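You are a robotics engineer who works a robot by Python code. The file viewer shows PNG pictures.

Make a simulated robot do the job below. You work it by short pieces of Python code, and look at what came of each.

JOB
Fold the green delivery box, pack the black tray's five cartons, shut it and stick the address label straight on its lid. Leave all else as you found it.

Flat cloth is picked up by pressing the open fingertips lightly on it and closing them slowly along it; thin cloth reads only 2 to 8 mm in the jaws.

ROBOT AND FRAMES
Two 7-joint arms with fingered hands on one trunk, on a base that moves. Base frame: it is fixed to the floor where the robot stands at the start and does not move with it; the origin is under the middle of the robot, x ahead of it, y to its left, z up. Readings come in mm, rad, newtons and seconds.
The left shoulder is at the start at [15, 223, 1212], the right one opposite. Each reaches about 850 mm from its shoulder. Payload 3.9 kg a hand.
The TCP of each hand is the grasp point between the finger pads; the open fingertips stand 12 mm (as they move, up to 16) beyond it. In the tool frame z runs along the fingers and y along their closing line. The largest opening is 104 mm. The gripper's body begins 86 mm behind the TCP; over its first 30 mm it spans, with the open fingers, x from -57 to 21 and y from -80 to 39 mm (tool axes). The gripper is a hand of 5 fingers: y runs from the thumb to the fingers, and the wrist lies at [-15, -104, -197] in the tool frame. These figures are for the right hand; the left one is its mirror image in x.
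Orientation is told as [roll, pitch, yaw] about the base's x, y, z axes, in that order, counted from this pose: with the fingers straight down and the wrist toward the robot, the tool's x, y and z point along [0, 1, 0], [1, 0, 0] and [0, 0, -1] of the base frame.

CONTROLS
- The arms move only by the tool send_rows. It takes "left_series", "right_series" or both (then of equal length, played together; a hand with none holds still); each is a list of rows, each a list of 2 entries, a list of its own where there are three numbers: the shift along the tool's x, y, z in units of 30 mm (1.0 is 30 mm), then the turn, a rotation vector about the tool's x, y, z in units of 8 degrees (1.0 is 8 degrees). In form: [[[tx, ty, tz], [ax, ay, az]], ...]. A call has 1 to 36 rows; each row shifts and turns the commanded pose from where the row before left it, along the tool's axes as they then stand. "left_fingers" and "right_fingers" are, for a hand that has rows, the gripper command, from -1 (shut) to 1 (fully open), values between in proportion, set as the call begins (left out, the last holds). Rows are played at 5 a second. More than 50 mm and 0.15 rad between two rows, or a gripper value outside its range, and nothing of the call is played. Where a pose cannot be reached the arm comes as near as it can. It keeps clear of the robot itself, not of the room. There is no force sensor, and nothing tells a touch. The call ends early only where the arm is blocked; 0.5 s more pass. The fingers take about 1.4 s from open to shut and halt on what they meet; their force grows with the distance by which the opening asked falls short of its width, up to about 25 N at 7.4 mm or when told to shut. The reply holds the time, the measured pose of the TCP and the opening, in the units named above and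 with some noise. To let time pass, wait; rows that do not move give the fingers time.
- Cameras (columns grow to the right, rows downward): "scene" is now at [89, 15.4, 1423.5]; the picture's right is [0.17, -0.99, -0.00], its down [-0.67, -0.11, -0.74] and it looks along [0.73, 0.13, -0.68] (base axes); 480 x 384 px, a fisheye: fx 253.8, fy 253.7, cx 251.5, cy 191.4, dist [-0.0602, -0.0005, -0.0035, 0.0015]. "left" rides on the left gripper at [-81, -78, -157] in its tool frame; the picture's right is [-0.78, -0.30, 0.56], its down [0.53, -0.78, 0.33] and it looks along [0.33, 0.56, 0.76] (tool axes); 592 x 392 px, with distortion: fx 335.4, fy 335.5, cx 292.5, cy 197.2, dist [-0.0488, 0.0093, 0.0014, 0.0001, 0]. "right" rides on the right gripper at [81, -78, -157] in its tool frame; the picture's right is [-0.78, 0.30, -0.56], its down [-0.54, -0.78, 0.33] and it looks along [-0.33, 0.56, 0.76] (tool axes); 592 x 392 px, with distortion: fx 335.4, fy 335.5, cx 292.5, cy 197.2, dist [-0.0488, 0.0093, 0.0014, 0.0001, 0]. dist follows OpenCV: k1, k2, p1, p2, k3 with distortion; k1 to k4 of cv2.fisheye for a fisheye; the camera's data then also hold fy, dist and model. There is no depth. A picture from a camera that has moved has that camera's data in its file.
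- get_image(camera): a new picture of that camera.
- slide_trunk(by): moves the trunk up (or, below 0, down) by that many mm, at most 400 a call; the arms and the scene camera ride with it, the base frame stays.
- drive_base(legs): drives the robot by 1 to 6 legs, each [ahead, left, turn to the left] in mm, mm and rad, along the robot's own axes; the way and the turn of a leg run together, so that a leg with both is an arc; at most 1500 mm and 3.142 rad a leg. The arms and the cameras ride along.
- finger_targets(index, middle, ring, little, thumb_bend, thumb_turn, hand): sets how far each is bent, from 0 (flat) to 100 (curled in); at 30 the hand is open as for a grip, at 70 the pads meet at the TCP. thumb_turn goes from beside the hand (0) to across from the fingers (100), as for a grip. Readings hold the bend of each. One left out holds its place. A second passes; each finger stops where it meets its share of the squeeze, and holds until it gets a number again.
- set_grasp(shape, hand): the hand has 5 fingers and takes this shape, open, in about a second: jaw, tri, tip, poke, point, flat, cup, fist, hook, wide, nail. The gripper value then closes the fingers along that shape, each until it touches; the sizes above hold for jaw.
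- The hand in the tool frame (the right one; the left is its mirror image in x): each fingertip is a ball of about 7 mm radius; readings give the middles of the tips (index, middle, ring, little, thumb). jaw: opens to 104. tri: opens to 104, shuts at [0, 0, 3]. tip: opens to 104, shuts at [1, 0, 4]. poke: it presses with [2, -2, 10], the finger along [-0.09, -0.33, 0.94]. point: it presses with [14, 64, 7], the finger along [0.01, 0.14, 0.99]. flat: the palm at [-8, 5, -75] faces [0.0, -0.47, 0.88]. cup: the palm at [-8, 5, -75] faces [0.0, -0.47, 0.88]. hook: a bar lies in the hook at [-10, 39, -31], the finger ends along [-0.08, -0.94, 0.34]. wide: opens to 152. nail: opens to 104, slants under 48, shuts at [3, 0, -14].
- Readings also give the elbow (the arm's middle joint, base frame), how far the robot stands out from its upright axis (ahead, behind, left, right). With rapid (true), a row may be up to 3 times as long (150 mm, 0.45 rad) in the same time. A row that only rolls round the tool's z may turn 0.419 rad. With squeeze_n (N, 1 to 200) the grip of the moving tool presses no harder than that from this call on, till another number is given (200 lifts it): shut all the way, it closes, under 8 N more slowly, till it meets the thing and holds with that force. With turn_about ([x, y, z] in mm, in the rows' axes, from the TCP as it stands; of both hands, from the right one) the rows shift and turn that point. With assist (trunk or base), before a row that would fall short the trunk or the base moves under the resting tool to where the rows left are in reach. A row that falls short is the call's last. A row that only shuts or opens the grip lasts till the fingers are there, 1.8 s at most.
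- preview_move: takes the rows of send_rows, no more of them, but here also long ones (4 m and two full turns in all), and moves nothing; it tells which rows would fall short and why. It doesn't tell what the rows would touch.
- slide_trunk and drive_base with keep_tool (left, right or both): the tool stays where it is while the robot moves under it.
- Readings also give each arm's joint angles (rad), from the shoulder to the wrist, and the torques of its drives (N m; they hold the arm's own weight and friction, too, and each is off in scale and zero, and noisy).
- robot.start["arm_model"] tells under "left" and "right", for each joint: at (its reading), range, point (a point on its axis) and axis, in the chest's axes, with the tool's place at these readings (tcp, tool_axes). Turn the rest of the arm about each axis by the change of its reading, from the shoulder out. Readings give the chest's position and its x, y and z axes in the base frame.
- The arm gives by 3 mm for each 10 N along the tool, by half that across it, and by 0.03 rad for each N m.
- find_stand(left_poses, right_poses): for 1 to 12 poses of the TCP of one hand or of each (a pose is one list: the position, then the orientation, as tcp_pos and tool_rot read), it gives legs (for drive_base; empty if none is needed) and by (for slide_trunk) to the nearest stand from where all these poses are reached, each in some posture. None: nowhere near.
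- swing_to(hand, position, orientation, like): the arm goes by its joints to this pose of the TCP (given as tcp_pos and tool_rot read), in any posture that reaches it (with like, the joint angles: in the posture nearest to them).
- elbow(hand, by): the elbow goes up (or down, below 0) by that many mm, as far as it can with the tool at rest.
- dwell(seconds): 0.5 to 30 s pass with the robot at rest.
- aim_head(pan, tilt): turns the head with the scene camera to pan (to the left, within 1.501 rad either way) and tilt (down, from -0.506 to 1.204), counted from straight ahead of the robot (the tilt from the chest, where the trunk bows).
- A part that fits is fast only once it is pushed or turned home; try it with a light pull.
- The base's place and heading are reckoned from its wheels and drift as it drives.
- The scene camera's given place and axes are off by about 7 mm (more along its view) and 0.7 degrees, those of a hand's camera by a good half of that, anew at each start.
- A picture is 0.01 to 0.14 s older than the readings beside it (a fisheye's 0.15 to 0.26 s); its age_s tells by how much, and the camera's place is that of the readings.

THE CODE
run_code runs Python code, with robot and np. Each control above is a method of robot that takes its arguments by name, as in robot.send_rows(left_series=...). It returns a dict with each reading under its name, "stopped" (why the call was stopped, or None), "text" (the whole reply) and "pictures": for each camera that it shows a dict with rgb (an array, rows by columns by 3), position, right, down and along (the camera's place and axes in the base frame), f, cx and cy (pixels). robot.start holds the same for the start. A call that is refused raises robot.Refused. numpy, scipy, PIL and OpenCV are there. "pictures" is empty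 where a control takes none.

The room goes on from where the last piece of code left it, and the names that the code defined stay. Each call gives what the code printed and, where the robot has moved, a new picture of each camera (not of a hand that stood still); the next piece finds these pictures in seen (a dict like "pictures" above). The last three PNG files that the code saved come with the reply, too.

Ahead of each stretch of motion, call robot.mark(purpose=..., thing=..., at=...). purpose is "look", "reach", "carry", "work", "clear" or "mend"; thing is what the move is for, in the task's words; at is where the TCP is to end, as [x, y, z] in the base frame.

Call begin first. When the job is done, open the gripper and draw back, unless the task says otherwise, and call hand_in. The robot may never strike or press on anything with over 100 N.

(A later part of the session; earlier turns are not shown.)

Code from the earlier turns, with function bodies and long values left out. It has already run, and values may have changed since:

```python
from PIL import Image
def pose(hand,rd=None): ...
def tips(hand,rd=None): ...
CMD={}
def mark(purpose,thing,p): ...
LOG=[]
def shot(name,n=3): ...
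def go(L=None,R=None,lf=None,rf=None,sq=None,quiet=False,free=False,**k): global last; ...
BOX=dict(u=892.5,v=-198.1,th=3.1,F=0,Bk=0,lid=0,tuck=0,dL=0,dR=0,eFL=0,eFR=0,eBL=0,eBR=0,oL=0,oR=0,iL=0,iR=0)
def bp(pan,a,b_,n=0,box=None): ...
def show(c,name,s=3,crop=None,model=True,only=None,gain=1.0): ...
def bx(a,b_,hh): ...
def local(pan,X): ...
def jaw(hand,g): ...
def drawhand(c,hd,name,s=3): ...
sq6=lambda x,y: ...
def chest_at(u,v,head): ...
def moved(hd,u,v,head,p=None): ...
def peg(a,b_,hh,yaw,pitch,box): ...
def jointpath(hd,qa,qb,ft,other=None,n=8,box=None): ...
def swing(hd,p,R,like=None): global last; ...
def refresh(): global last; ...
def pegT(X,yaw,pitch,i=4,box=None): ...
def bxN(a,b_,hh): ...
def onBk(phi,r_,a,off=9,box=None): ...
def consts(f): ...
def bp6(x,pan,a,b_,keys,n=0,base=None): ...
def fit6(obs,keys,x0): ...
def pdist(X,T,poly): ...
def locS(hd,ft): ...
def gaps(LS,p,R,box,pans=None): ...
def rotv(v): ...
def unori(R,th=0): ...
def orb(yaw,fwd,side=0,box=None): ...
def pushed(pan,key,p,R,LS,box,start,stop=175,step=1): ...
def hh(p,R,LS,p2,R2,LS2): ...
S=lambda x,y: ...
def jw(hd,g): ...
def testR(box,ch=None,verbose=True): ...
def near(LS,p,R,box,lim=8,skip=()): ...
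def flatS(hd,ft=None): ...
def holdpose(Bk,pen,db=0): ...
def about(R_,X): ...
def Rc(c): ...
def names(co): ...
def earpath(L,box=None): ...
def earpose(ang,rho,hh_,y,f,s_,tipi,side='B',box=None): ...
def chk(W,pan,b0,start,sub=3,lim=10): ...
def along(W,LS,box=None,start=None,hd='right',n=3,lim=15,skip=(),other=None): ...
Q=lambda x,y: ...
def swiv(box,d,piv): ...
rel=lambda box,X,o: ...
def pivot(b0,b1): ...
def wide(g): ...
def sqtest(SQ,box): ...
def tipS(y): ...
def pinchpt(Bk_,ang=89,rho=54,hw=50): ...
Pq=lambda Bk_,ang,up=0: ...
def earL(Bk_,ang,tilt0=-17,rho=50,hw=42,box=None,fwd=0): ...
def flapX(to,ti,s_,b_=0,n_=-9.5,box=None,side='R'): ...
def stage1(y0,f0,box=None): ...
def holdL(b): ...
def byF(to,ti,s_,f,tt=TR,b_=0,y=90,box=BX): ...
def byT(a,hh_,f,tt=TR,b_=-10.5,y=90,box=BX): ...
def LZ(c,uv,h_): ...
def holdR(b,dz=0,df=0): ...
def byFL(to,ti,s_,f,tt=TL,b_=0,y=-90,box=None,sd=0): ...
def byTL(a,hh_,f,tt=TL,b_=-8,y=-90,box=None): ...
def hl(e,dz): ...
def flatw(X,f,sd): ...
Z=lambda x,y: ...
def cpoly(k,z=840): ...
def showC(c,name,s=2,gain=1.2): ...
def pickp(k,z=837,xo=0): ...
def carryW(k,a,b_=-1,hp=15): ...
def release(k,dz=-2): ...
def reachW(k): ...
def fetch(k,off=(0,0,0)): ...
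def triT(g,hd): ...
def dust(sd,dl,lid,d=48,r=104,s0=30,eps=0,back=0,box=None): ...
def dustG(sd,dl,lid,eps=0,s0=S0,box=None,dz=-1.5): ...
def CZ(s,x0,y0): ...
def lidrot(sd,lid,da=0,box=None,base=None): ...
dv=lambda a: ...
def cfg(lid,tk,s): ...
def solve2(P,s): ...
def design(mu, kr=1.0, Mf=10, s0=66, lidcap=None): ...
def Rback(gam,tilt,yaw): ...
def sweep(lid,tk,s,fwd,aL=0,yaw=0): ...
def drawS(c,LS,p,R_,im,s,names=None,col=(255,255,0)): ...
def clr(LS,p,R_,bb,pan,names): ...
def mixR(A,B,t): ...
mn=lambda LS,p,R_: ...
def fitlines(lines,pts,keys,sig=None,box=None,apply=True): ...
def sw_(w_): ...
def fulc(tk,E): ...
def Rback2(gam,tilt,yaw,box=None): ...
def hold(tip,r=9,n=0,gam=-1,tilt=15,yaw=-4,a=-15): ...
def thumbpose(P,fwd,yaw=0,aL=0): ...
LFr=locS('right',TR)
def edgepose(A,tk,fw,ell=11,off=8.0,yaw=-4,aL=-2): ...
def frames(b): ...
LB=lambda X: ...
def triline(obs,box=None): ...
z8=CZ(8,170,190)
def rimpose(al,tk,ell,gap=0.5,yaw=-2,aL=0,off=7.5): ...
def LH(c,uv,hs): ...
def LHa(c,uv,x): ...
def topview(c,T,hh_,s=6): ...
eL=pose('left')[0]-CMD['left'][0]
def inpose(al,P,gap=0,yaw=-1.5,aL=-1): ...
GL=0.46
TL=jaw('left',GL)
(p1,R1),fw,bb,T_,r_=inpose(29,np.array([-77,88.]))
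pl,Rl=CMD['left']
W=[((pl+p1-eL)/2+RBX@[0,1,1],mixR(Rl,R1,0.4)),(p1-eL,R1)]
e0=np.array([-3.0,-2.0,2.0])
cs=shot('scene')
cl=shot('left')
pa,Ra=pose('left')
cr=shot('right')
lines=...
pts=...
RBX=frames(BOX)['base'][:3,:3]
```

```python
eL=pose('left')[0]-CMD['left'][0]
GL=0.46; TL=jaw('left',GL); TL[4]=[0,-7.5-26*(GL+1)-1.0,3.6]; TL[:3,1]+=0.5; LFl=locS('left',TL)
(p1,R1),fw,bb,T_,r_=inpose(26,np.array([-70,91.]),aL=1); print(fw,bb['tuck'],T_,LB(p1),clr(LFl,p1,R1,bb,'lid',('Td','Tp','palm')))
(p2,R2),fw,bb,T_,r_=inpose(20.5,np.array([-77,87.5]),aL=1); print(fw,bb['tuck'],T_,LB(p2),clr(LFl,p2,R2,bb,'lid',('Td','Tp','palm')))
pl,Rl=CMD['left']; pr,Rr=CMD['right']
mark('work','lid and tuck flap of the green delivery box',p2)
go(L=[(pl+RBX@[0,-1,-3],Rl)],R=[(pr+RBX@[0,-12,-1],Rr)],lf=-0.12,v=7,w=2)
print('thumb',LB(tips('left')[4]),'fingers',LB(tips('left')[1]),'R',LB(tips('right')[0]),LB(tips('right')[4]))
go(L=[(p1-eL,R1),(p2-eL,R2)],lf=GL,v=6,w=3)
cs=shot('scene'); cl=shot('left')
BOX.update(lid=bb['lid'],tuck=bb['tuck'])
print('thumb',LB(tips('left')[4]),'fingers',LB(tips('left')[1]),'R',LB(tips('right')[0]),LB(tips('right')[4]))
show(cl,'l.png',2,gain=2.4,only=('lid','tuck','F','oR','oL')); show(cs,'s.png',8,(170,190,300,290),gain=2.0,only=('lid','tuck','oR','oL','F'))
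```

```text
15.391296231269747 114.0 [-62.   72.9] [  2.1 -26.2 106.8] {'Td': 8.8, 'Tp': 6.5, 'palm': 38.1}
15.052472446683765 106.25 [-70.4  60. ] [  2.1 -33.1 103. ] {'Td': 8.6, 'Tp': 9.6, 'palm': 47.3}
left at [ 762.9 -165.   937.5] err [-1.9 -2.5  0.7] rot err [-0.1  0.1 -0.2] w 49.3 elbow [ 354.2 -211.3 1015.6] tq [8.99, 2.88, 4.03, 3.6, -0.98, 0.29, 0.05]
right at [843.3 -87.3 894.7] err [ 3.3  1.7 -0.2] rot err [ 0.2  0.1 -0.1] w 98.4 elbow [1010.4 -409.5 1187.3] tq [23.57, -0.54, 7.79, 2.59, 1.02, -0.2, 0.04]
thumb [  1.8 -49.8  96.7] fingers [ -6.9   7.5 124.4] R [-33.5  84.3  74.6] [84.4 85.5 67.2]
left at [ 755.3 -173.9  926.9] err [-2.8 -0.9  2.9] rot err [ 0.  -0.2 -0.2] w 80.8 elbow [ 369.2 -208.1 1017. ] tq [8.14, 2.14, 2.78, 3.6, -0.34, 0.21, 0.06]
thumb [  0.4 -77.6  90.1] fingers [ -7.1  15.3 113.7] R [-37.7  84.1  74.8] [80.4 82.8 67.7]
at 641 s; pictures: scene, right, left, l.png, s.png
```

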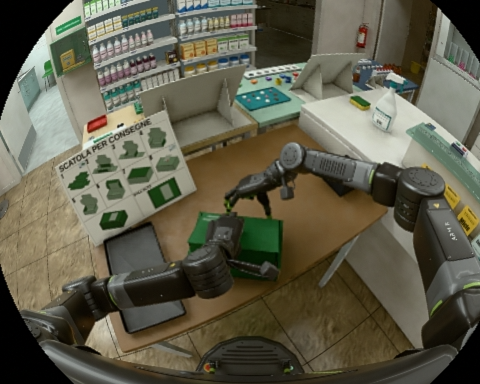

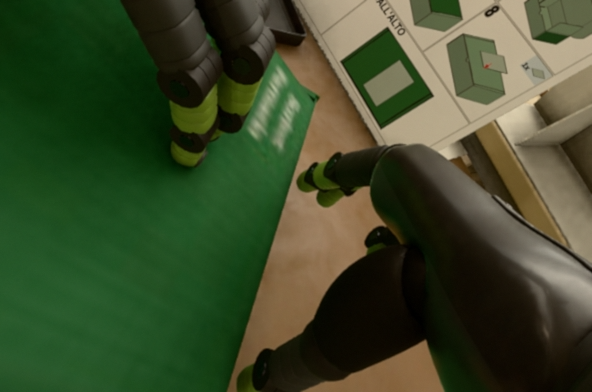

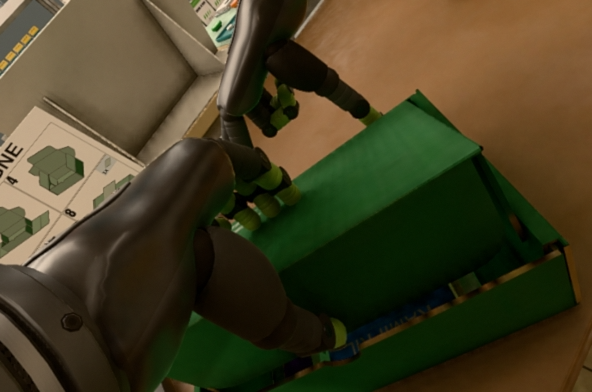

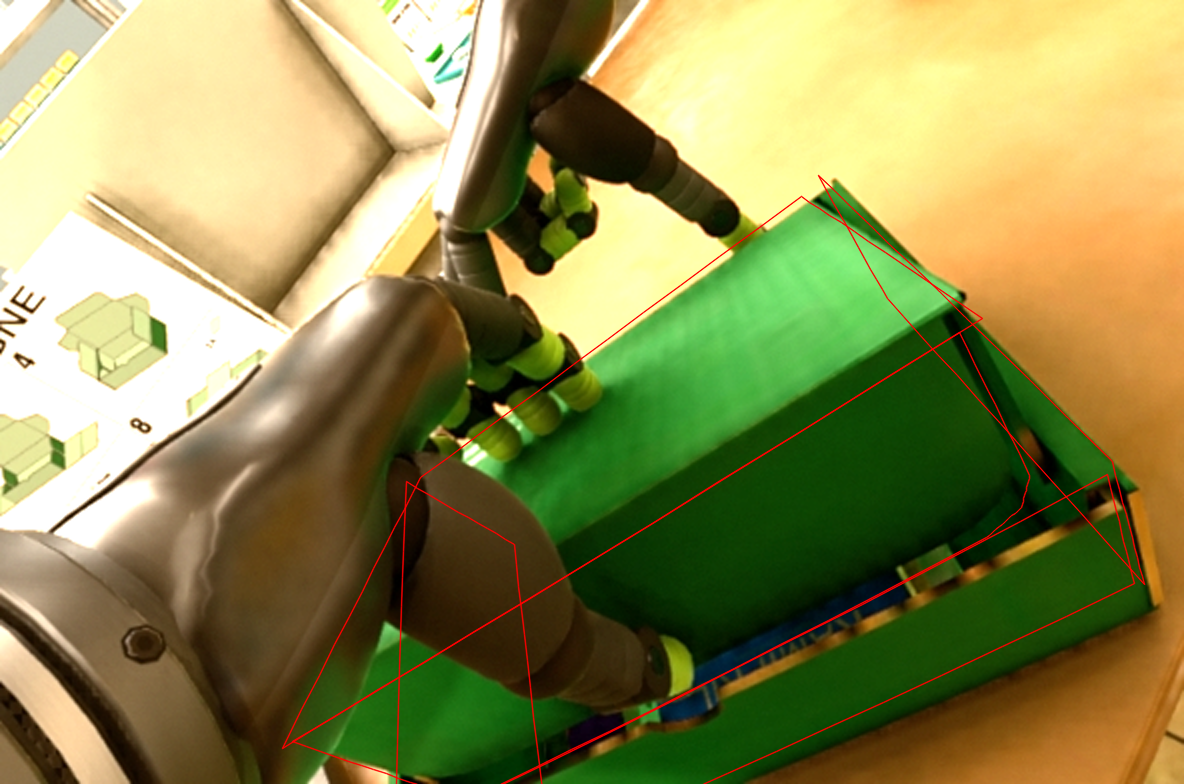

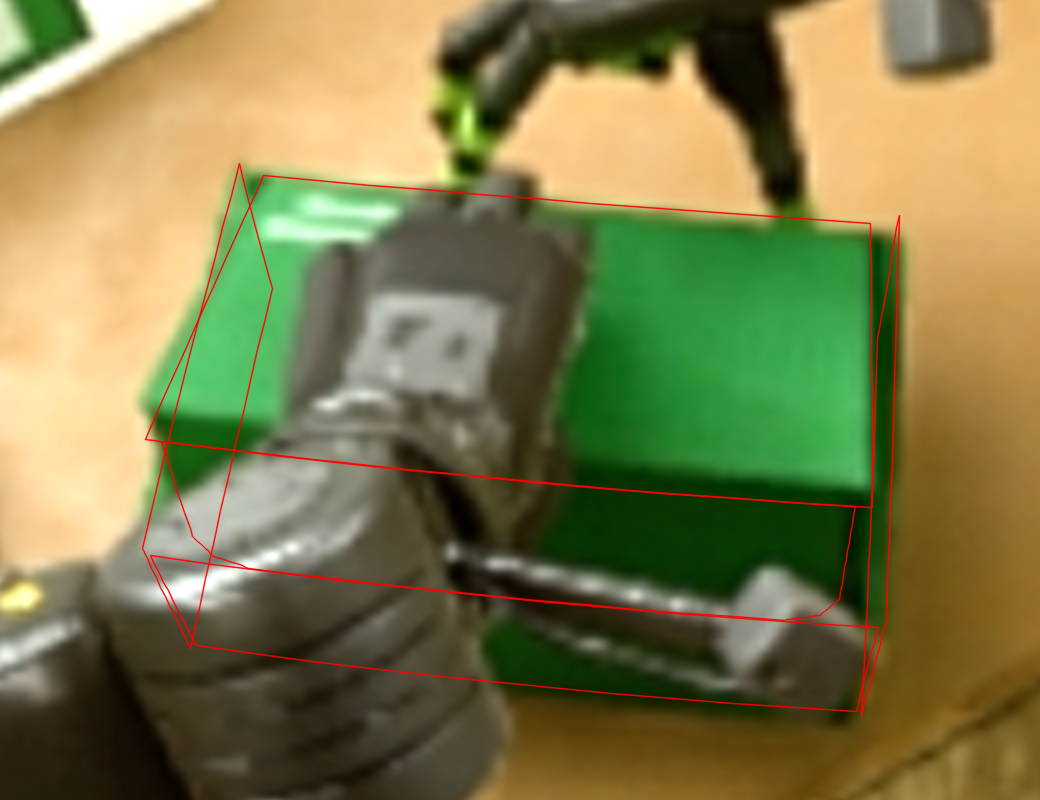

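```python
cr=shot('right')
lines=[(cl,'lid',(-100,303,-1.5),(100,303,-1.5),[Q(580,531),Q(760,420),Q(920,322)]),
(cs,'lid',(-100,303,-1.5),(100,303,-1.5),[z8(200,419),z8(650,467),z8(830,484)]),
(cs,'base',(-110,-77.5,-1.5),(110,-77.5,-1.5),[z8(540,698),z8(680,709)]),
(cl,'F',(-110,-152,0),(110,-152,0),[Q(760,673),Q(930,594),Q(1080,521)]),
(cl,'base',(-110,-77.5,-1.5),(110,-77.5,-1.5),[Q(820,756),Q(1000,676),Q(1120,624)]),
(cr,'lid',(-100,155,-1.5),(100,155,-1.5),[Q(606,260),Q(535,490),Q(472,710)]),
(cs,'lid',(-100,155,-1.5),(100,155,-1.5),[z8(330,184),z8(640,214),z8(740,224)])]
pts=[(cl,'lid',(107.5,303,-1.5),Q(966,296)),(cr,'oL',(-198,77.4,-1.5),Q(638,195)),(cl,'oR',(198,77.4,-1.5),Q(836,179)),(cl,'oR',(198,-77.4,-1.5),Q(1138,488)),(cl,'base',(118,-77.5,-1.5),Q(1160,605)),
(cs,'oL',(-198,77.4,-1.5),z8(235,169)),(cs,'oR',(198,77.4,-1.5),z8(905,234)),(cl,'F',(114.5,-152,0),Q(1121,503)),(cs,'base',(118,-77.5,-1.5),z8(850,724)),(cs,'lid',(-107.5,303,-1.5),z8(143,409))]
fitlines(lines,pts,['u','v','th','lid','Bk','F'],dict(Bk=3,F=3,th=2))
RBX=frames(BOX)['base'][:3,:3]; Ti=np.linalg.inv(frames(BOX)['base'])
HB=np.array([76+79*np.cos(np.radians(BOX['Bk'])),79*np.sin(np.radians(BOX['Bk']))])
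print('alpha',180-BOX['Bk']-BOX['lid'],'crease',LB(bp('tuck',0,303)),'hinge',LB(bp('lid',0,155)),'Ftop',LB(bp('F',0,-152)),'corner FR',bx(118,-78,0))
print('thumb',LB(tips('left')[4]),'fingers',LB(tips('left')[0]),'TCP',LB(pose('left')[0]),'R',LB(tips('right')[0]),LB(tips('right')[4]))
TL=((tips('left')-pose('left')[0])@pose('left')[1]); print(TL.round(1).tolist()); LFl=locS('left',TL)
print(clr(LFl,*pose('left'),BOX,'lid',('Itip','Mtip','Rtip','Td','Tp')), unori(pose('left')[1],BOX['th']))
tn=LB(tips('left')[4])
for al,P in [(25,tn[1:]),(20,(tn[1]-2,88.5)),(15,(tn[1]-6,88)),(11,(tn[1]-10,88))]:
    (p,R_),fw,bb,T_,r_=inpose(al,np.array(P,float),aL=tn[0])
    print('  ',al,P,'fwd %.1f tuck %.0f r %.0f'%(fw,bb['tuck'],r_),'rim',T_.round(1),clr(LFl,p,R_,bb,'lid',('Td','Tp')),clr(LFl,p,R_,bb,'F',('Ttip',)),'TCP',LB(p),hh(p,R_,LFl,*pose('right'),LFr))
```

```text
{'u': 768.6, 'v': -150.3, 'th': -36.2, 'lid': 61.3, 'Bk': 93.3, 'F': 89.3} res [-0.2 -0.4 -0.1 -0.8 -1.5 -1.4 -1.1 -1.7 -1.1 -0.3 -0.2 -0.4 -1.7 -1.6  2.   1.5 -1.  -0.9 -1.  -0.9  2.2 -2.6  4.6 -2.7 -3.  -1.7 -2.  -1.6  1.2  2.8  0.
 -0.3  0.1 -0.4 -1.1 -0.4  1.   1.7 -1.8  0.7]
alpha 25.469008687129303 crease [  0.  -62.1 142.5] hinge [ 0.  71.5 78.9] Ftop [  0.  -76.9  76. ] corner FR [ 817.9 -282.9  822. ]
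thumb [  2.5 -72.1  90.1] fingers [  9.4  20.1 113.4] TCP [  3.2 -26.9 104.9] R [-39.   88.7  74.8] [79.1 90.  67.7]
[[-5.8, 47.6, 4.1], [10.5, 48.1, 3.9], [26.7, 42.6, -0.2], [42.0, 42.1, -11.9], [0.4, -47.5, 2.4]]
{'Itip': 0.6, 'Mtip': 1.1, 'Rtip': 0.6, 'Td': 9.9, 'Tp': 7.2} [-0.4 15.2 -0.1]
   25 [-72.1  90.1] fwd 14.4 tuck 114 r 60 rim [-63.6  70.4] {'Td': 8.6, 'Tp': 6.3} {'Ttip': 5.9} TCP [  4.1 -26.7 104.3] (56, 'Md', 'palm')
   20 (np.float64(-74.1), 88.5) fwd 12.3 tuck 113 r 58 rim [-63.9  58.6] {'Td': 2.6, 'Tp': 5.3} {'Ttip': 3.8} TCP [  4.1 -28.2 100.9] (56, 'Mp', 'palm')
   15 (np.float64(-78.1), 88) fwd 9.9 tuck 109 r 59 rim [-66.2  46.4] {'Td': -0.0, 'Tp': 12.7} {'Ttip': 3.1} TCP [  4.1 -31.7  98.5] (58, 'Mp', 'palm')
   11 (np.float64(-82.1), 88) fwd 7.7 tuck 102 r 61 rim [-72.2  36.1] {'Td': 0.2, 'Tp': 21.8} {'Ttip': 4.1} TCP [  4.1 -35.4  96.7] (60, 'Mp', 'palm')
at 643 s; pictures: none, as the robot has not moved
```

```python
eL=pose('left')[0]-CMD['left'][0]; print(eL)
(p1,R1),fw,bb,T_,r1=inpose(16,np.array([-77.5,88.]),gap=-0.8,aL=tn[0],yaw=-0.5); print(fw,r1)
def fingpose(al,r,hT,gap=0,yaw=-0.5,aL=2.5):
    bb=dict(BOX,lid=180-al-BOX['Bk']); Fp=HB+r*dv(180-al)+(8.5+gap)*dv(90-al); D=np.hypot(TL[1,1]-TL[4,1],TL[1,2]-TL[4,2])
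    f_=np.degrees(np.arcsin((Fp[1]-hT)/D)); P=Fp-D*dv(f_); fw=f_+np.degrees(np.arctan2(TL[1,2]-TL[4,2],TL[1,1]-TL[4,1]))
    return thumbpose(P,fw,yaw,aL),P,fw,bb
mark('work','lid and tuck flap of the green delivery box',p1)
go(L=[(p1-eL,R1)],v=4,w=2)
print('thumb',LB(tips('left')[4]),'fingers',LB(tips('left')[1]))
GL=0.85; TL=jaw('left',GL); TL[4]=[0,-7.5-26*(GL+1)-0.3,2.6]; LFl=locS('left',TL)
(p2,R2),P,fw,bb=fingpose(14,r1+1,87,gap=-0.8); print(P,fw,clr(LFl,p2,R2,bb,'lid',('Td','Tp')),clr(LFl,p2,R2,bb,'F',('Ttip',)))
cl=shot('left'); BOX.update(lid=164-BOX['Bk'],tuck=109); show(cl,'l.png',2,gain=2.4,only=('lid','tuck','F','oR','oL'))
```

```text
[-2.8 -0.9  2.9]
9.90084371957129 59.01238017009655
left at [ 753.3 -177.5  919.7] err [-2.4 -1.   2. ] rot err [ 0.5 -0.6 -0.3] w 73.9 elbow [ 372.5 -209.7 1019.6] tq [7.97, 3.12, 2.63, 2.4, -0.11, -0.08, 0.03]
thumb [  2.8 -71.9  86.3] fingers [ -6.3  15.1 102. ]
[-95.  87.] 7.895734311467971 {'Td': 7.5, 'Tp': 14.5} {'Ttip': 12.2}
at 645 s; pictures: scene, left, l.png
```

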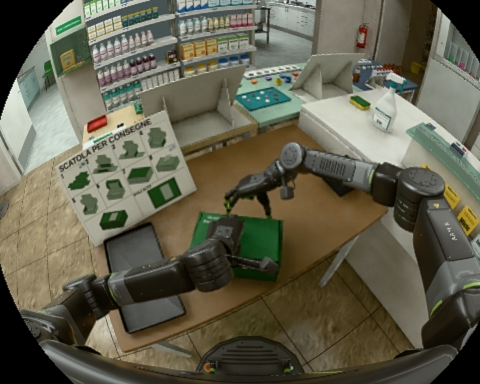

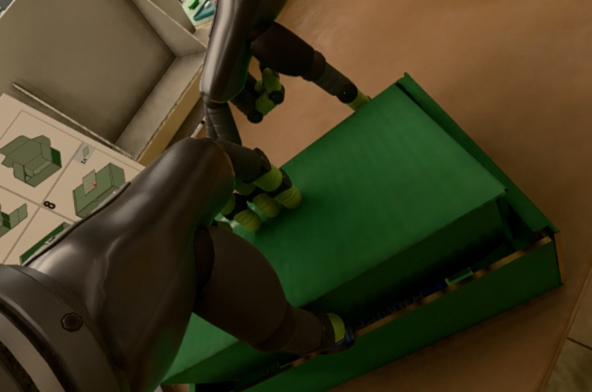

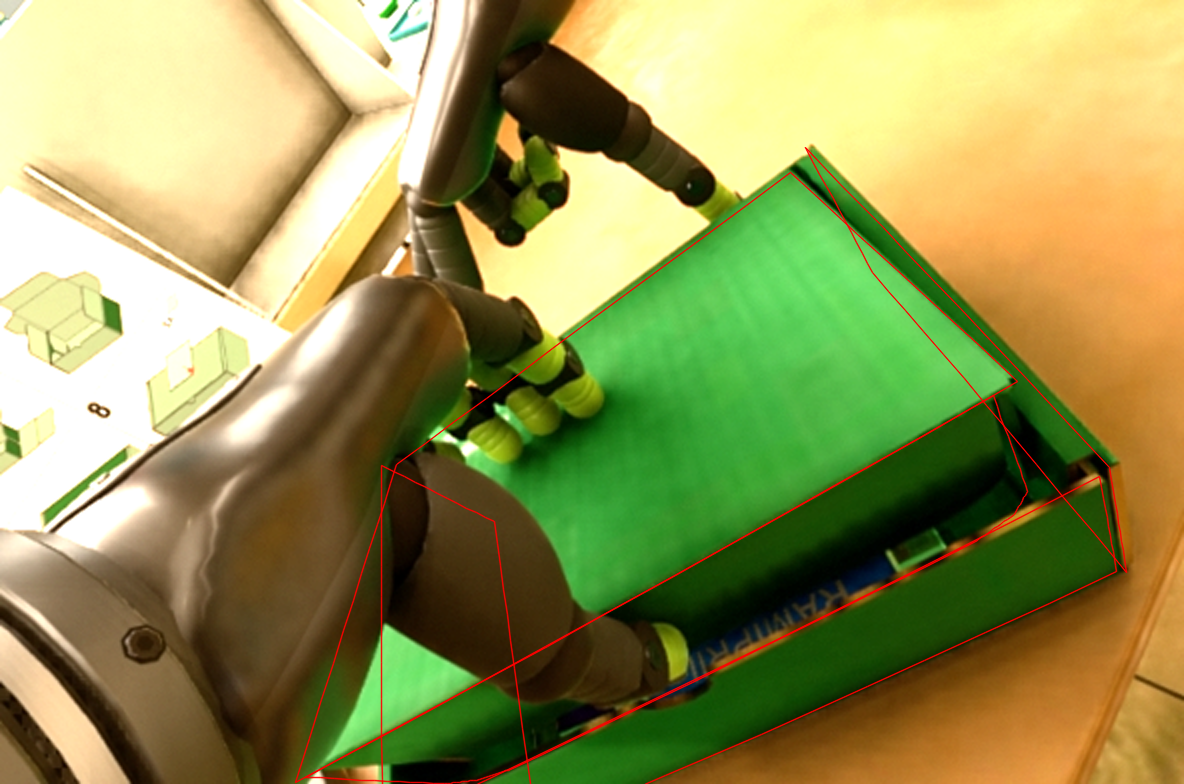

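```python
eL=pose('left')[0]-CMD['left'][0]
(p2,R2),P,fw,bb=fingpose(15,r1,87.5,gap=-0.8)
mark('work','lid and tuck flap of the green delivery box',p2)
go(L=[(p2-eL,R2)],lf=GL,v=9,w=2)
print('thumb',LB(tips('left')[4]),'fingers',LB(tips('left')[1]))
cl=shot('left'); cs=shot('scene'); BOX.update(lid=165-BOX['Bk'],tuck=99); show(cl,'l.png',2,gain=2.4,only=('lid','tuck','F','oR','oL')); show(cl,'l2.png',5,(330,130,592,392),gain=3.0,model=False)
```

```text
left at [ 747.9 -183.3  918.4] err [-2.6 -1.1  0.6] rot err [-0.  -0.3 -0.3] w 96.4 elbow [ 372.5 -209.7 1019.6] tq [10.1, 1.54, 4.23, 3.56, -0.62, 0.14, -0.03]
thumb [  2.1 -93.6  85.8] fingers [-6.9 16.7 99.8]
at 647 s; pictures: scene, left, l.png, l2.png
```

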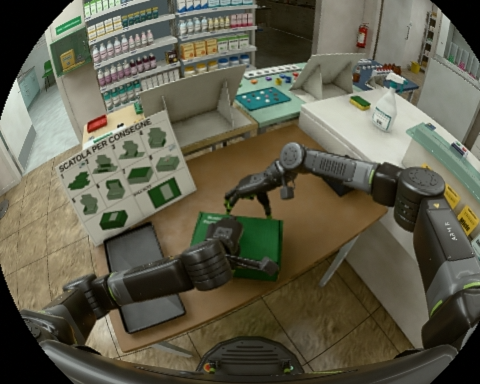

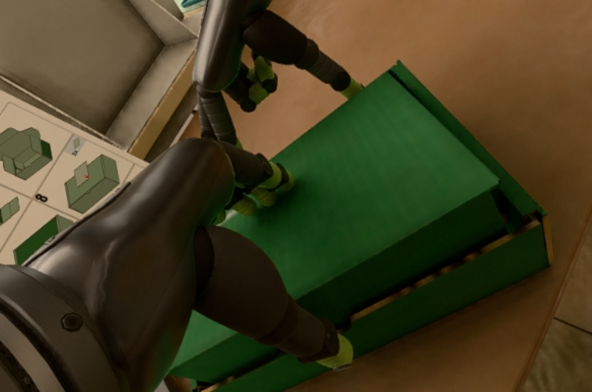

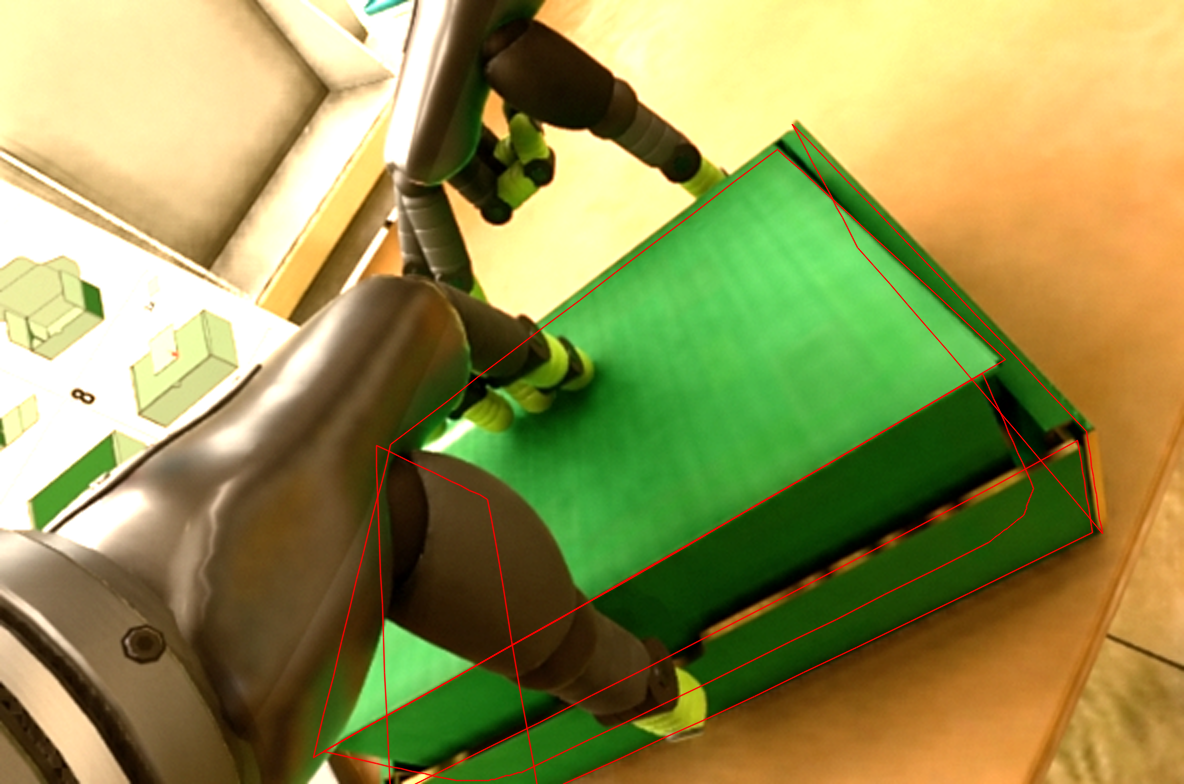

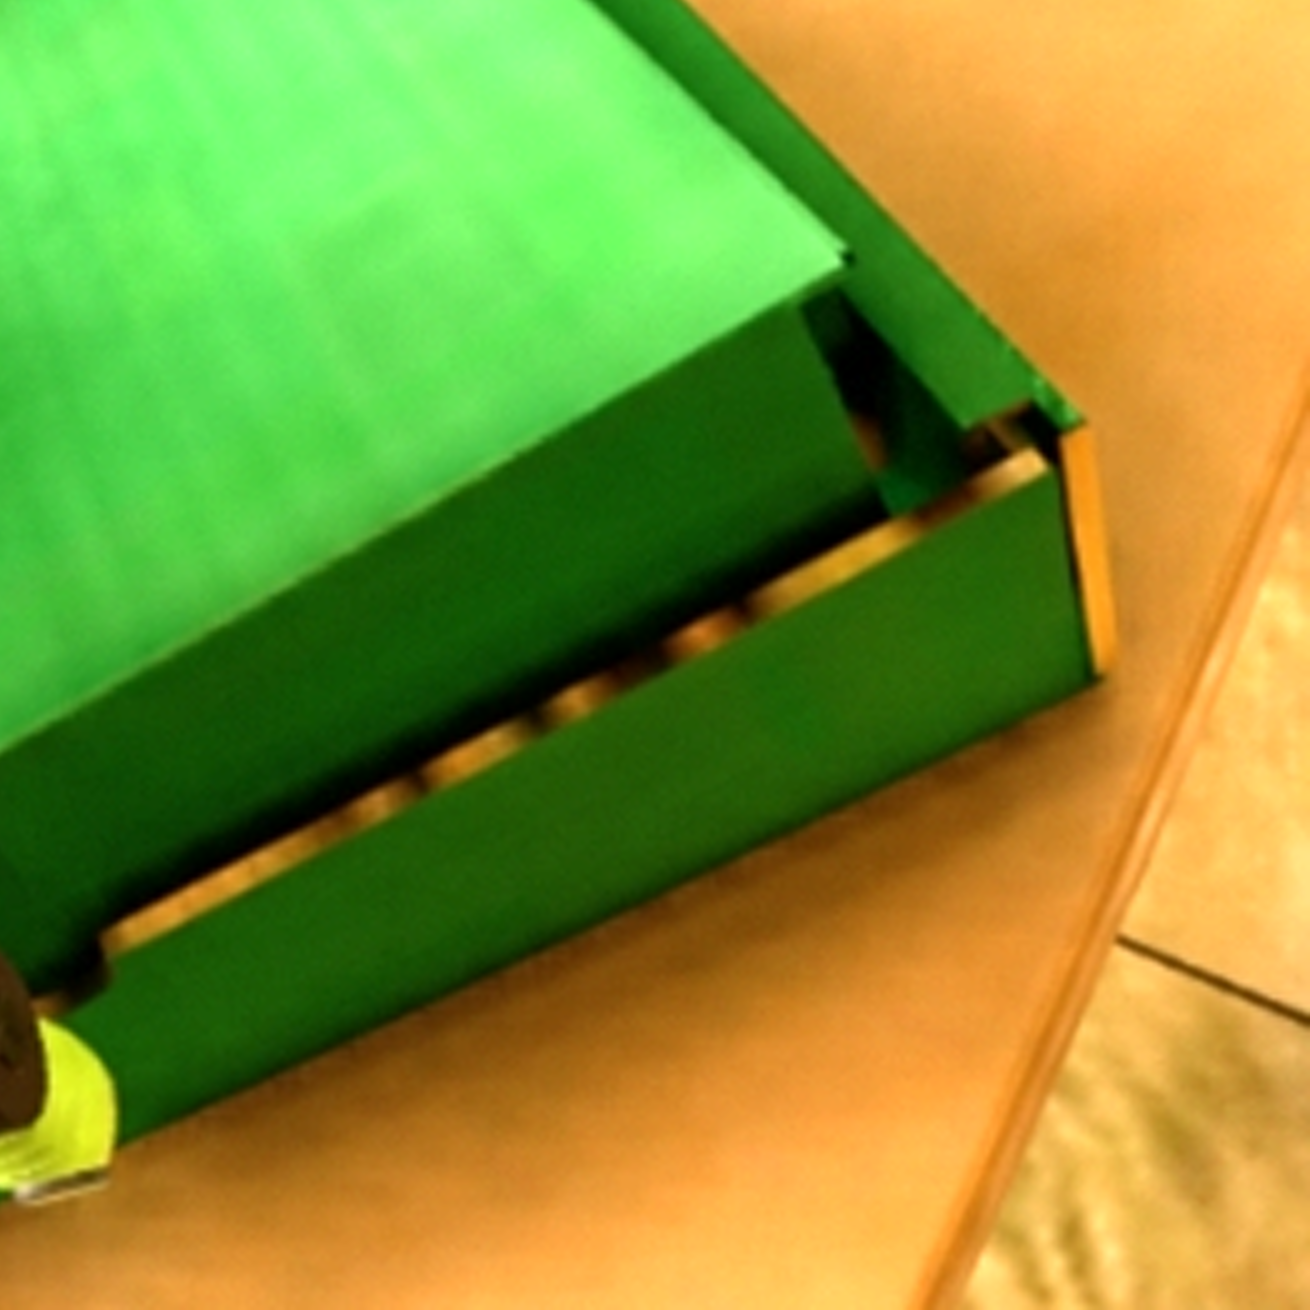

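```python
TL=((tips('left')-pose('left')[0])@pose('left')[1]); LFl=locS('left',TL)
eL=np.array([-2.6,-1.1,1.2])
W=[]
for al,hT in [(10,83),(5,78.5)]:
    (p,R_),P,fw,bb=fingpose(al,58,hT,gap=-1.2); W.append((p-eL,R_)); print(P.round(),round(fw,1),near(LFl,p,R_,dict(bb,tuck=90),10))
mark('work','lid of the green delivery box (press home)',W[-1][0])
go(L=W,v=3,w=2)
print('thumb',LB(tips('left')[4]),'fingers',LB(tips('left')[0]),LB(tips('left')[1]))
cl=shot('left'); cs=shot('scene'); BOX.update(lid=175-BOX['Bk'],tuck=94); show(cl,'l.png',2,gain=2.4,only=('lid','tuck','F','oR','oL')); show(cl,'l2.png',5,(330,130,592,392),gain=3.0,model=False)
```

```text
[-95.  83.] 7.7 {'lid': (-0.5, 'Mtip'), 'tuck': (6.9, 'Td')}
[-96.  78.] 7.4 {'lid': (-0.5, 'Mtip'), 'tuck': (8.5, 'Td')}
left at [ 747.1 -184.   914.9] err [-2.2  0.1  5.7] rot err [ 0.8 -0.3 -0.2] w 96.2 elbow [ 371.9 -208.  1016.2] tq [7.33, 2.17, 2.36, 2.29, 0.06, 0.19, 0.04]
thumb [  1.9 -94.6  82.2] fingers [ 9.2 14.9 97. ] [-7.6 15.9 97.2]
at 649 s; pictures: scene, left, l.png, l2.png
```

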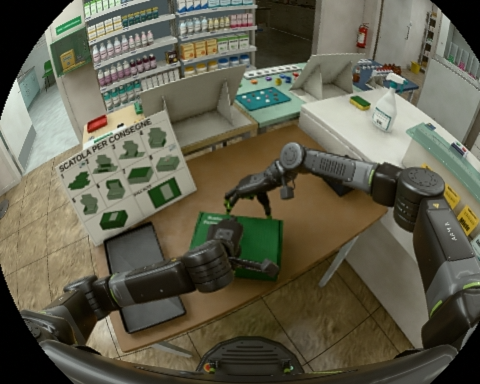

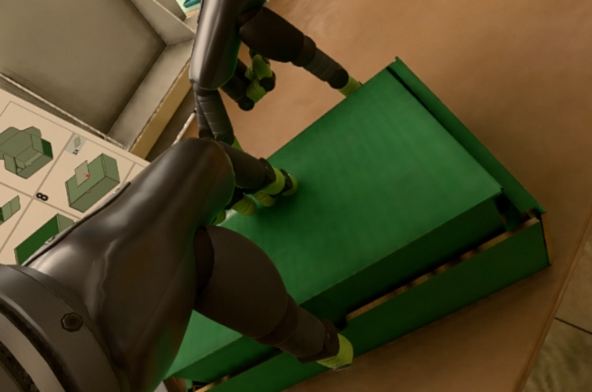

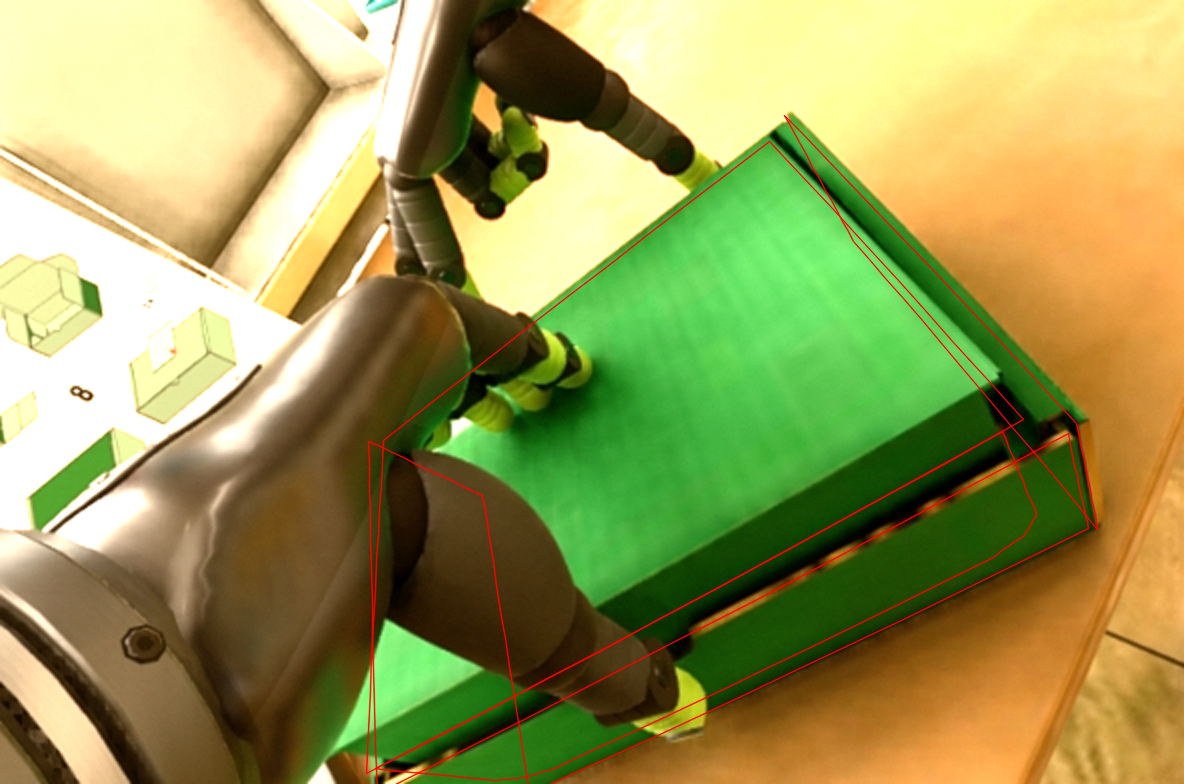

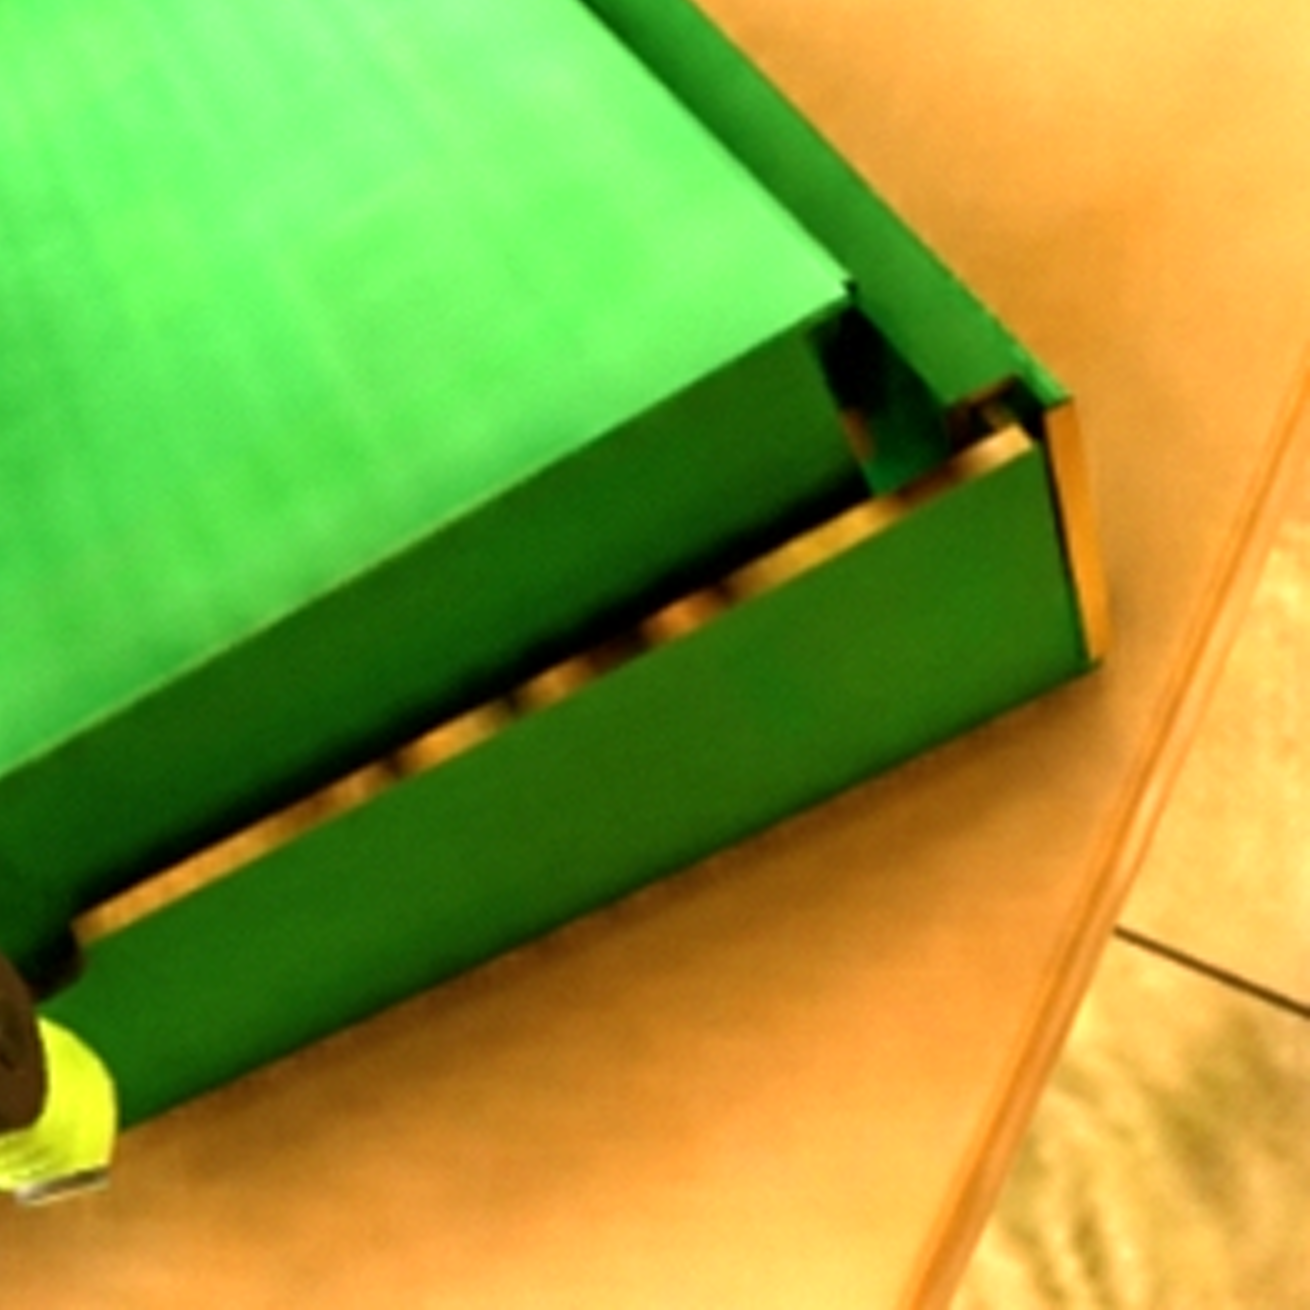

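```python
z5=CZ(5,330,130)
ls=[c for c in LOG if c['name']=='left'][-8:]; print([c['rd']['time'] for c in ls])
c15=ls[-2]
for c,edge,cre,cor,Fl,Fc,oc in [(c15,[z5(801,312),z5(845,410),z5(888,508)],[z5(100,695),z5(400,520),z5(750,322)],z5(853,255),[z5(200,885),z5(650,655),z5(950,500)],z5(1040,462),z5(1087,422)),
                     (cl,[z5(806,340),z5(838,415),z5(870,492)],[z5(100,718),z5(400,548),z5(750,352)],z5(856,285),[z5(200,858),z5(620,640),z5(930,482)],z5(1022,438),z5(1072,398))]:
    o=fitlines([(c,'tuck',(102,310,-1.5),(102,355,-1.5),edge),(c,'lid',(-100,303.7,-1),(100,303.7,-1),cre),(c,'F',(-110,-152,0),(110,-152,0),Fl)],[(c,'lid',(107.5,303,-1.5),cor),(c,'F',(114.5,-152,0),Fc),(c,'oR',(198,-77.4,-1.5),oc)],['lid','tuck','F','Bk','u','v'],dict(Bk=1,F=3,u=2,v=2),apply=False)
    bb=dict(BOX,**o); T=np.linalg.inv(frames(bb)['base']); print('  alpha %.1f'%(180-bb['Bk']-bb['lid']),'rim',(T@np.r_[bp('tuck',0,374,0,bb),1])[:3].round(1))
c635=[c for c in ls if abs(c['rd']['time']-635)<1][0]; B635=dict(BOX,u=772.2,v=-146.1,th=-35.0)
Image.fromarray(np.concatenate([topview(c635,frames(B635)['base'],16.5,4),topview(c635,frames(B635)['base'],32,4)],1)).save('l.png')
c645=ls[-3]; Image.fromarray(topview(c645,frames(BOX)['base'],32,5)).save('l2.png')
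```

```text
[627.7, 631.2, 633.0, 634.2, 640.3, 644.7, 646.3, 648.3]
{'lid': 74.5, 'tuck': 102.7, 'F': 90.2, 'Bk': 91.5, 'u': 767.4, 'v': -150.6} res [ 1.1  0.4 -0.2 -0.7 -0.9  0.1 -1.8 -0.8 -0.   0.3 -1.6 -1.3 -1.4 -1.6  0.6]
  alpha 13.9 rim [  0.  -71.2  43.6]
{'lid': 77.3, 'tuck': 103.3, 'F': 90.3, 'Bk': 91.7, 'u': 767.9, 'v': -151.1} res [ 0.7  0.3 -0.1 -1.1 -0.9  0.1 -1.6 -0.9  0.4  0.3 -1.9 -1.  -1.2 -1.6  0.6]
  alpha 11.0 rim [ -0.  -68.7  36.3]
at 649 s; pictures: l.png, l2.png
```

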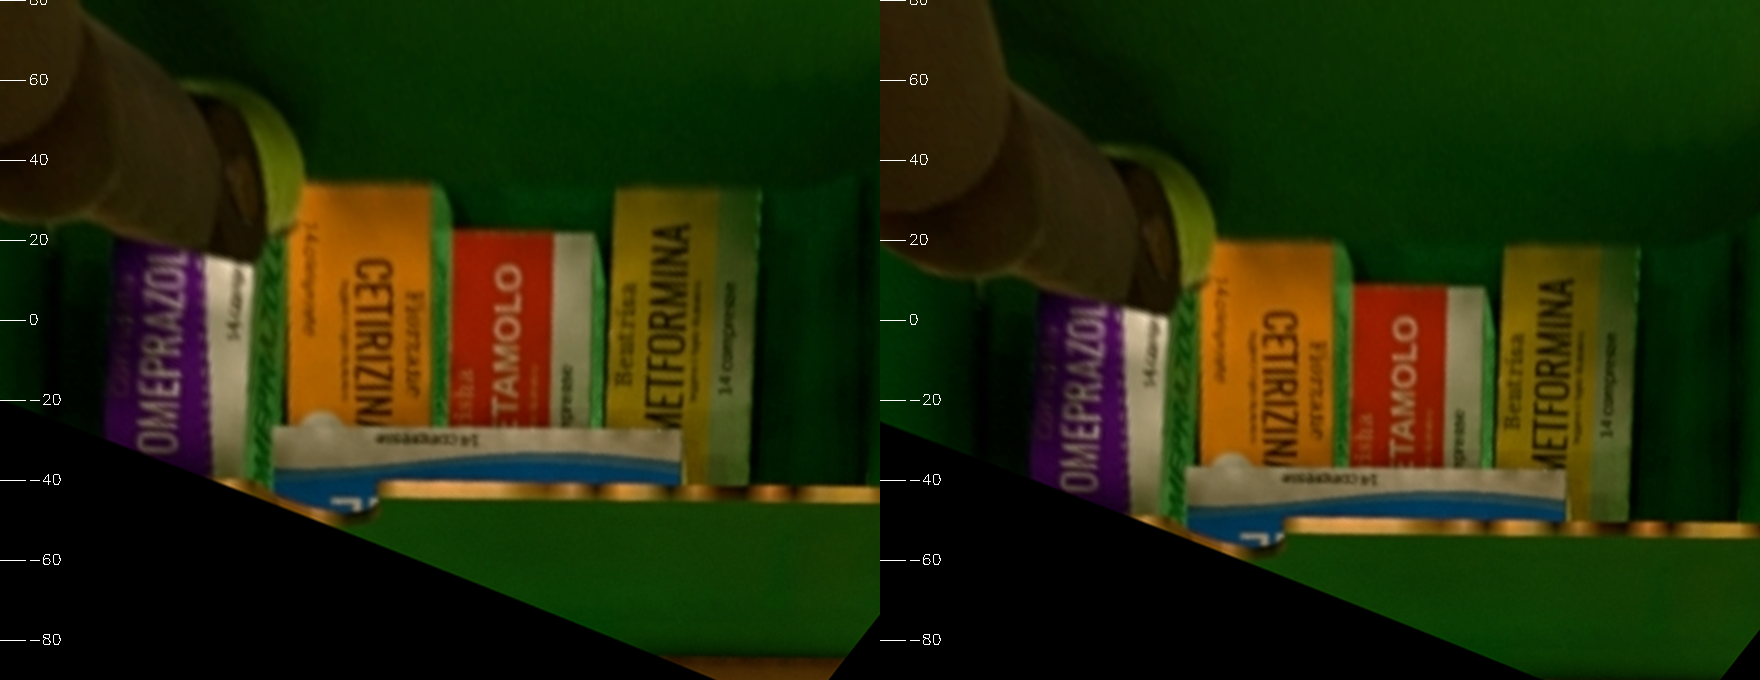

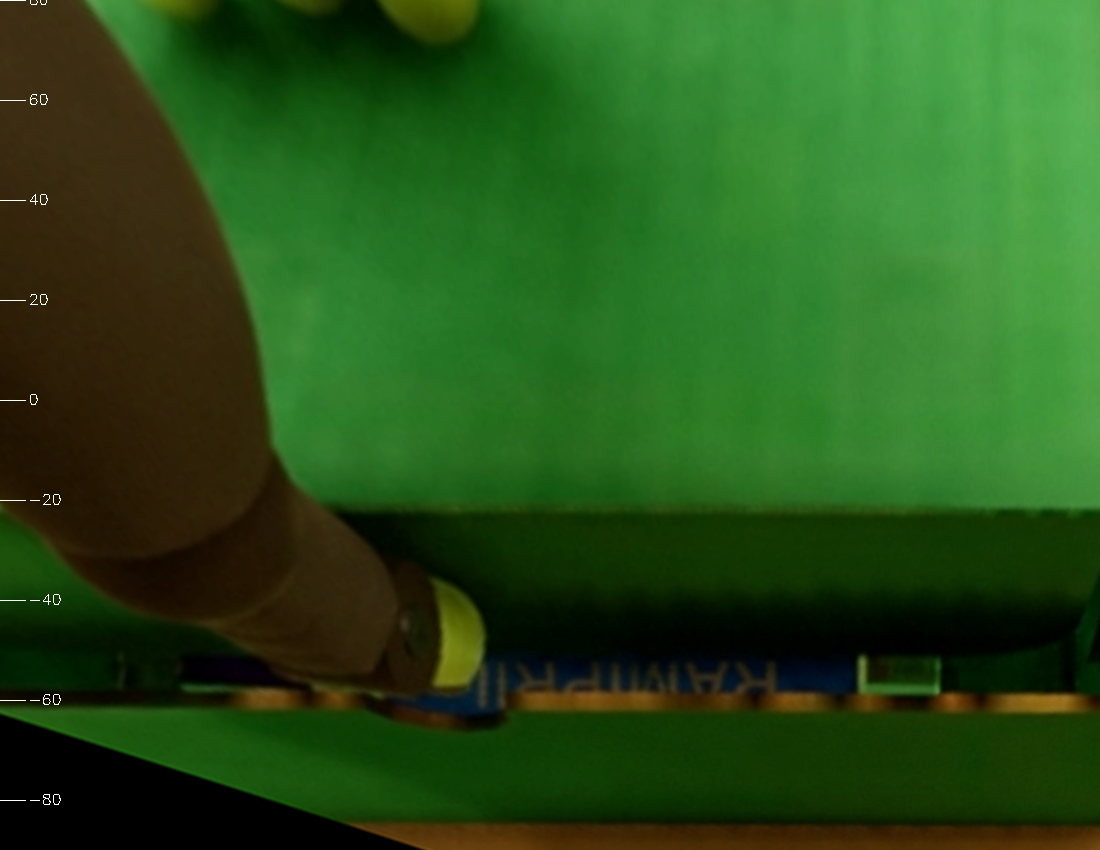

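```python
BOX.update(u=767.9,v=-151.0,Bk=91.7,F=90.2,lid=77.3,tuck=103)
RBX=frames(BOX)['base'][:3,:3]; Ti=np.linalg.inv(frames(BOX)['base']); HB=np.array([76+79*np.cos(np.radians(BOX['Bk'])),79*np.sin(np.radians(BOX['Bk']))])
for al in (30,40,50,55,60): print(al,near(LFr,*pose('right'),dict(BOX,lid=180-al-BOX['Bk']),25))
p,R_=thumbpose((-92,91),24,-2,2)
mark('mend','lid of the green delivery box (reopen: cartons under the flap)',p)
go(L=[(p-eL,R_)],v=8,w=4)
print('thumb',LB(tips('left')[4]),'fingers',LB(tips('left')[0]),LB(tips('left')[1]))
cl=shot('left'); cs=shot('scene'); BOX.update(lid=160-BOX['Bk']); show(cl,'l.png',2,gain=2.4,only=('lid','tuck','F','oR','oL')); show(cs,'s.png',8,(170,190,300,290),gain=2.0,only=('lid','tuck','oR','oL','F'))
```

```text
30 {'Bk': (7.6, 'Itip'), 'lid': (8.1, 'Id')}
40 {'Bk': (7.6, 'Itip'), 'lid': (8.1, 'Id')}
50 {'Bk': (7.6, 'Itip'), 'lid': (8.1, 'Id')}
55 {'Bk': (7.6, 'Itip'), 'lid': (8.1, 'Id')}
60 {'Bk': (7.6, 'Itip'), 'lid': (8.1, 'Id'), 'tuck': (17.7, 'cam'), 'dR': (20.9, 'cam')}
left at [ 746.4 -187.1  937.6] err [-2.1 -0.9  0.7] rot err [-0.2  0.2 -0.4] w 95.0 elbow [ 346.  -216.9 1011.7] tq [8.25, 2.32, 3.36, 4.56, -0.97, 0.32, 0.1]
thumb [  1.9 -91.7  90.7] fingers [ 12.1   9.7 134.2] [ -5.8  11.  134.6]
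at 652 s; pictures: scene, left, l.png, s.png
```

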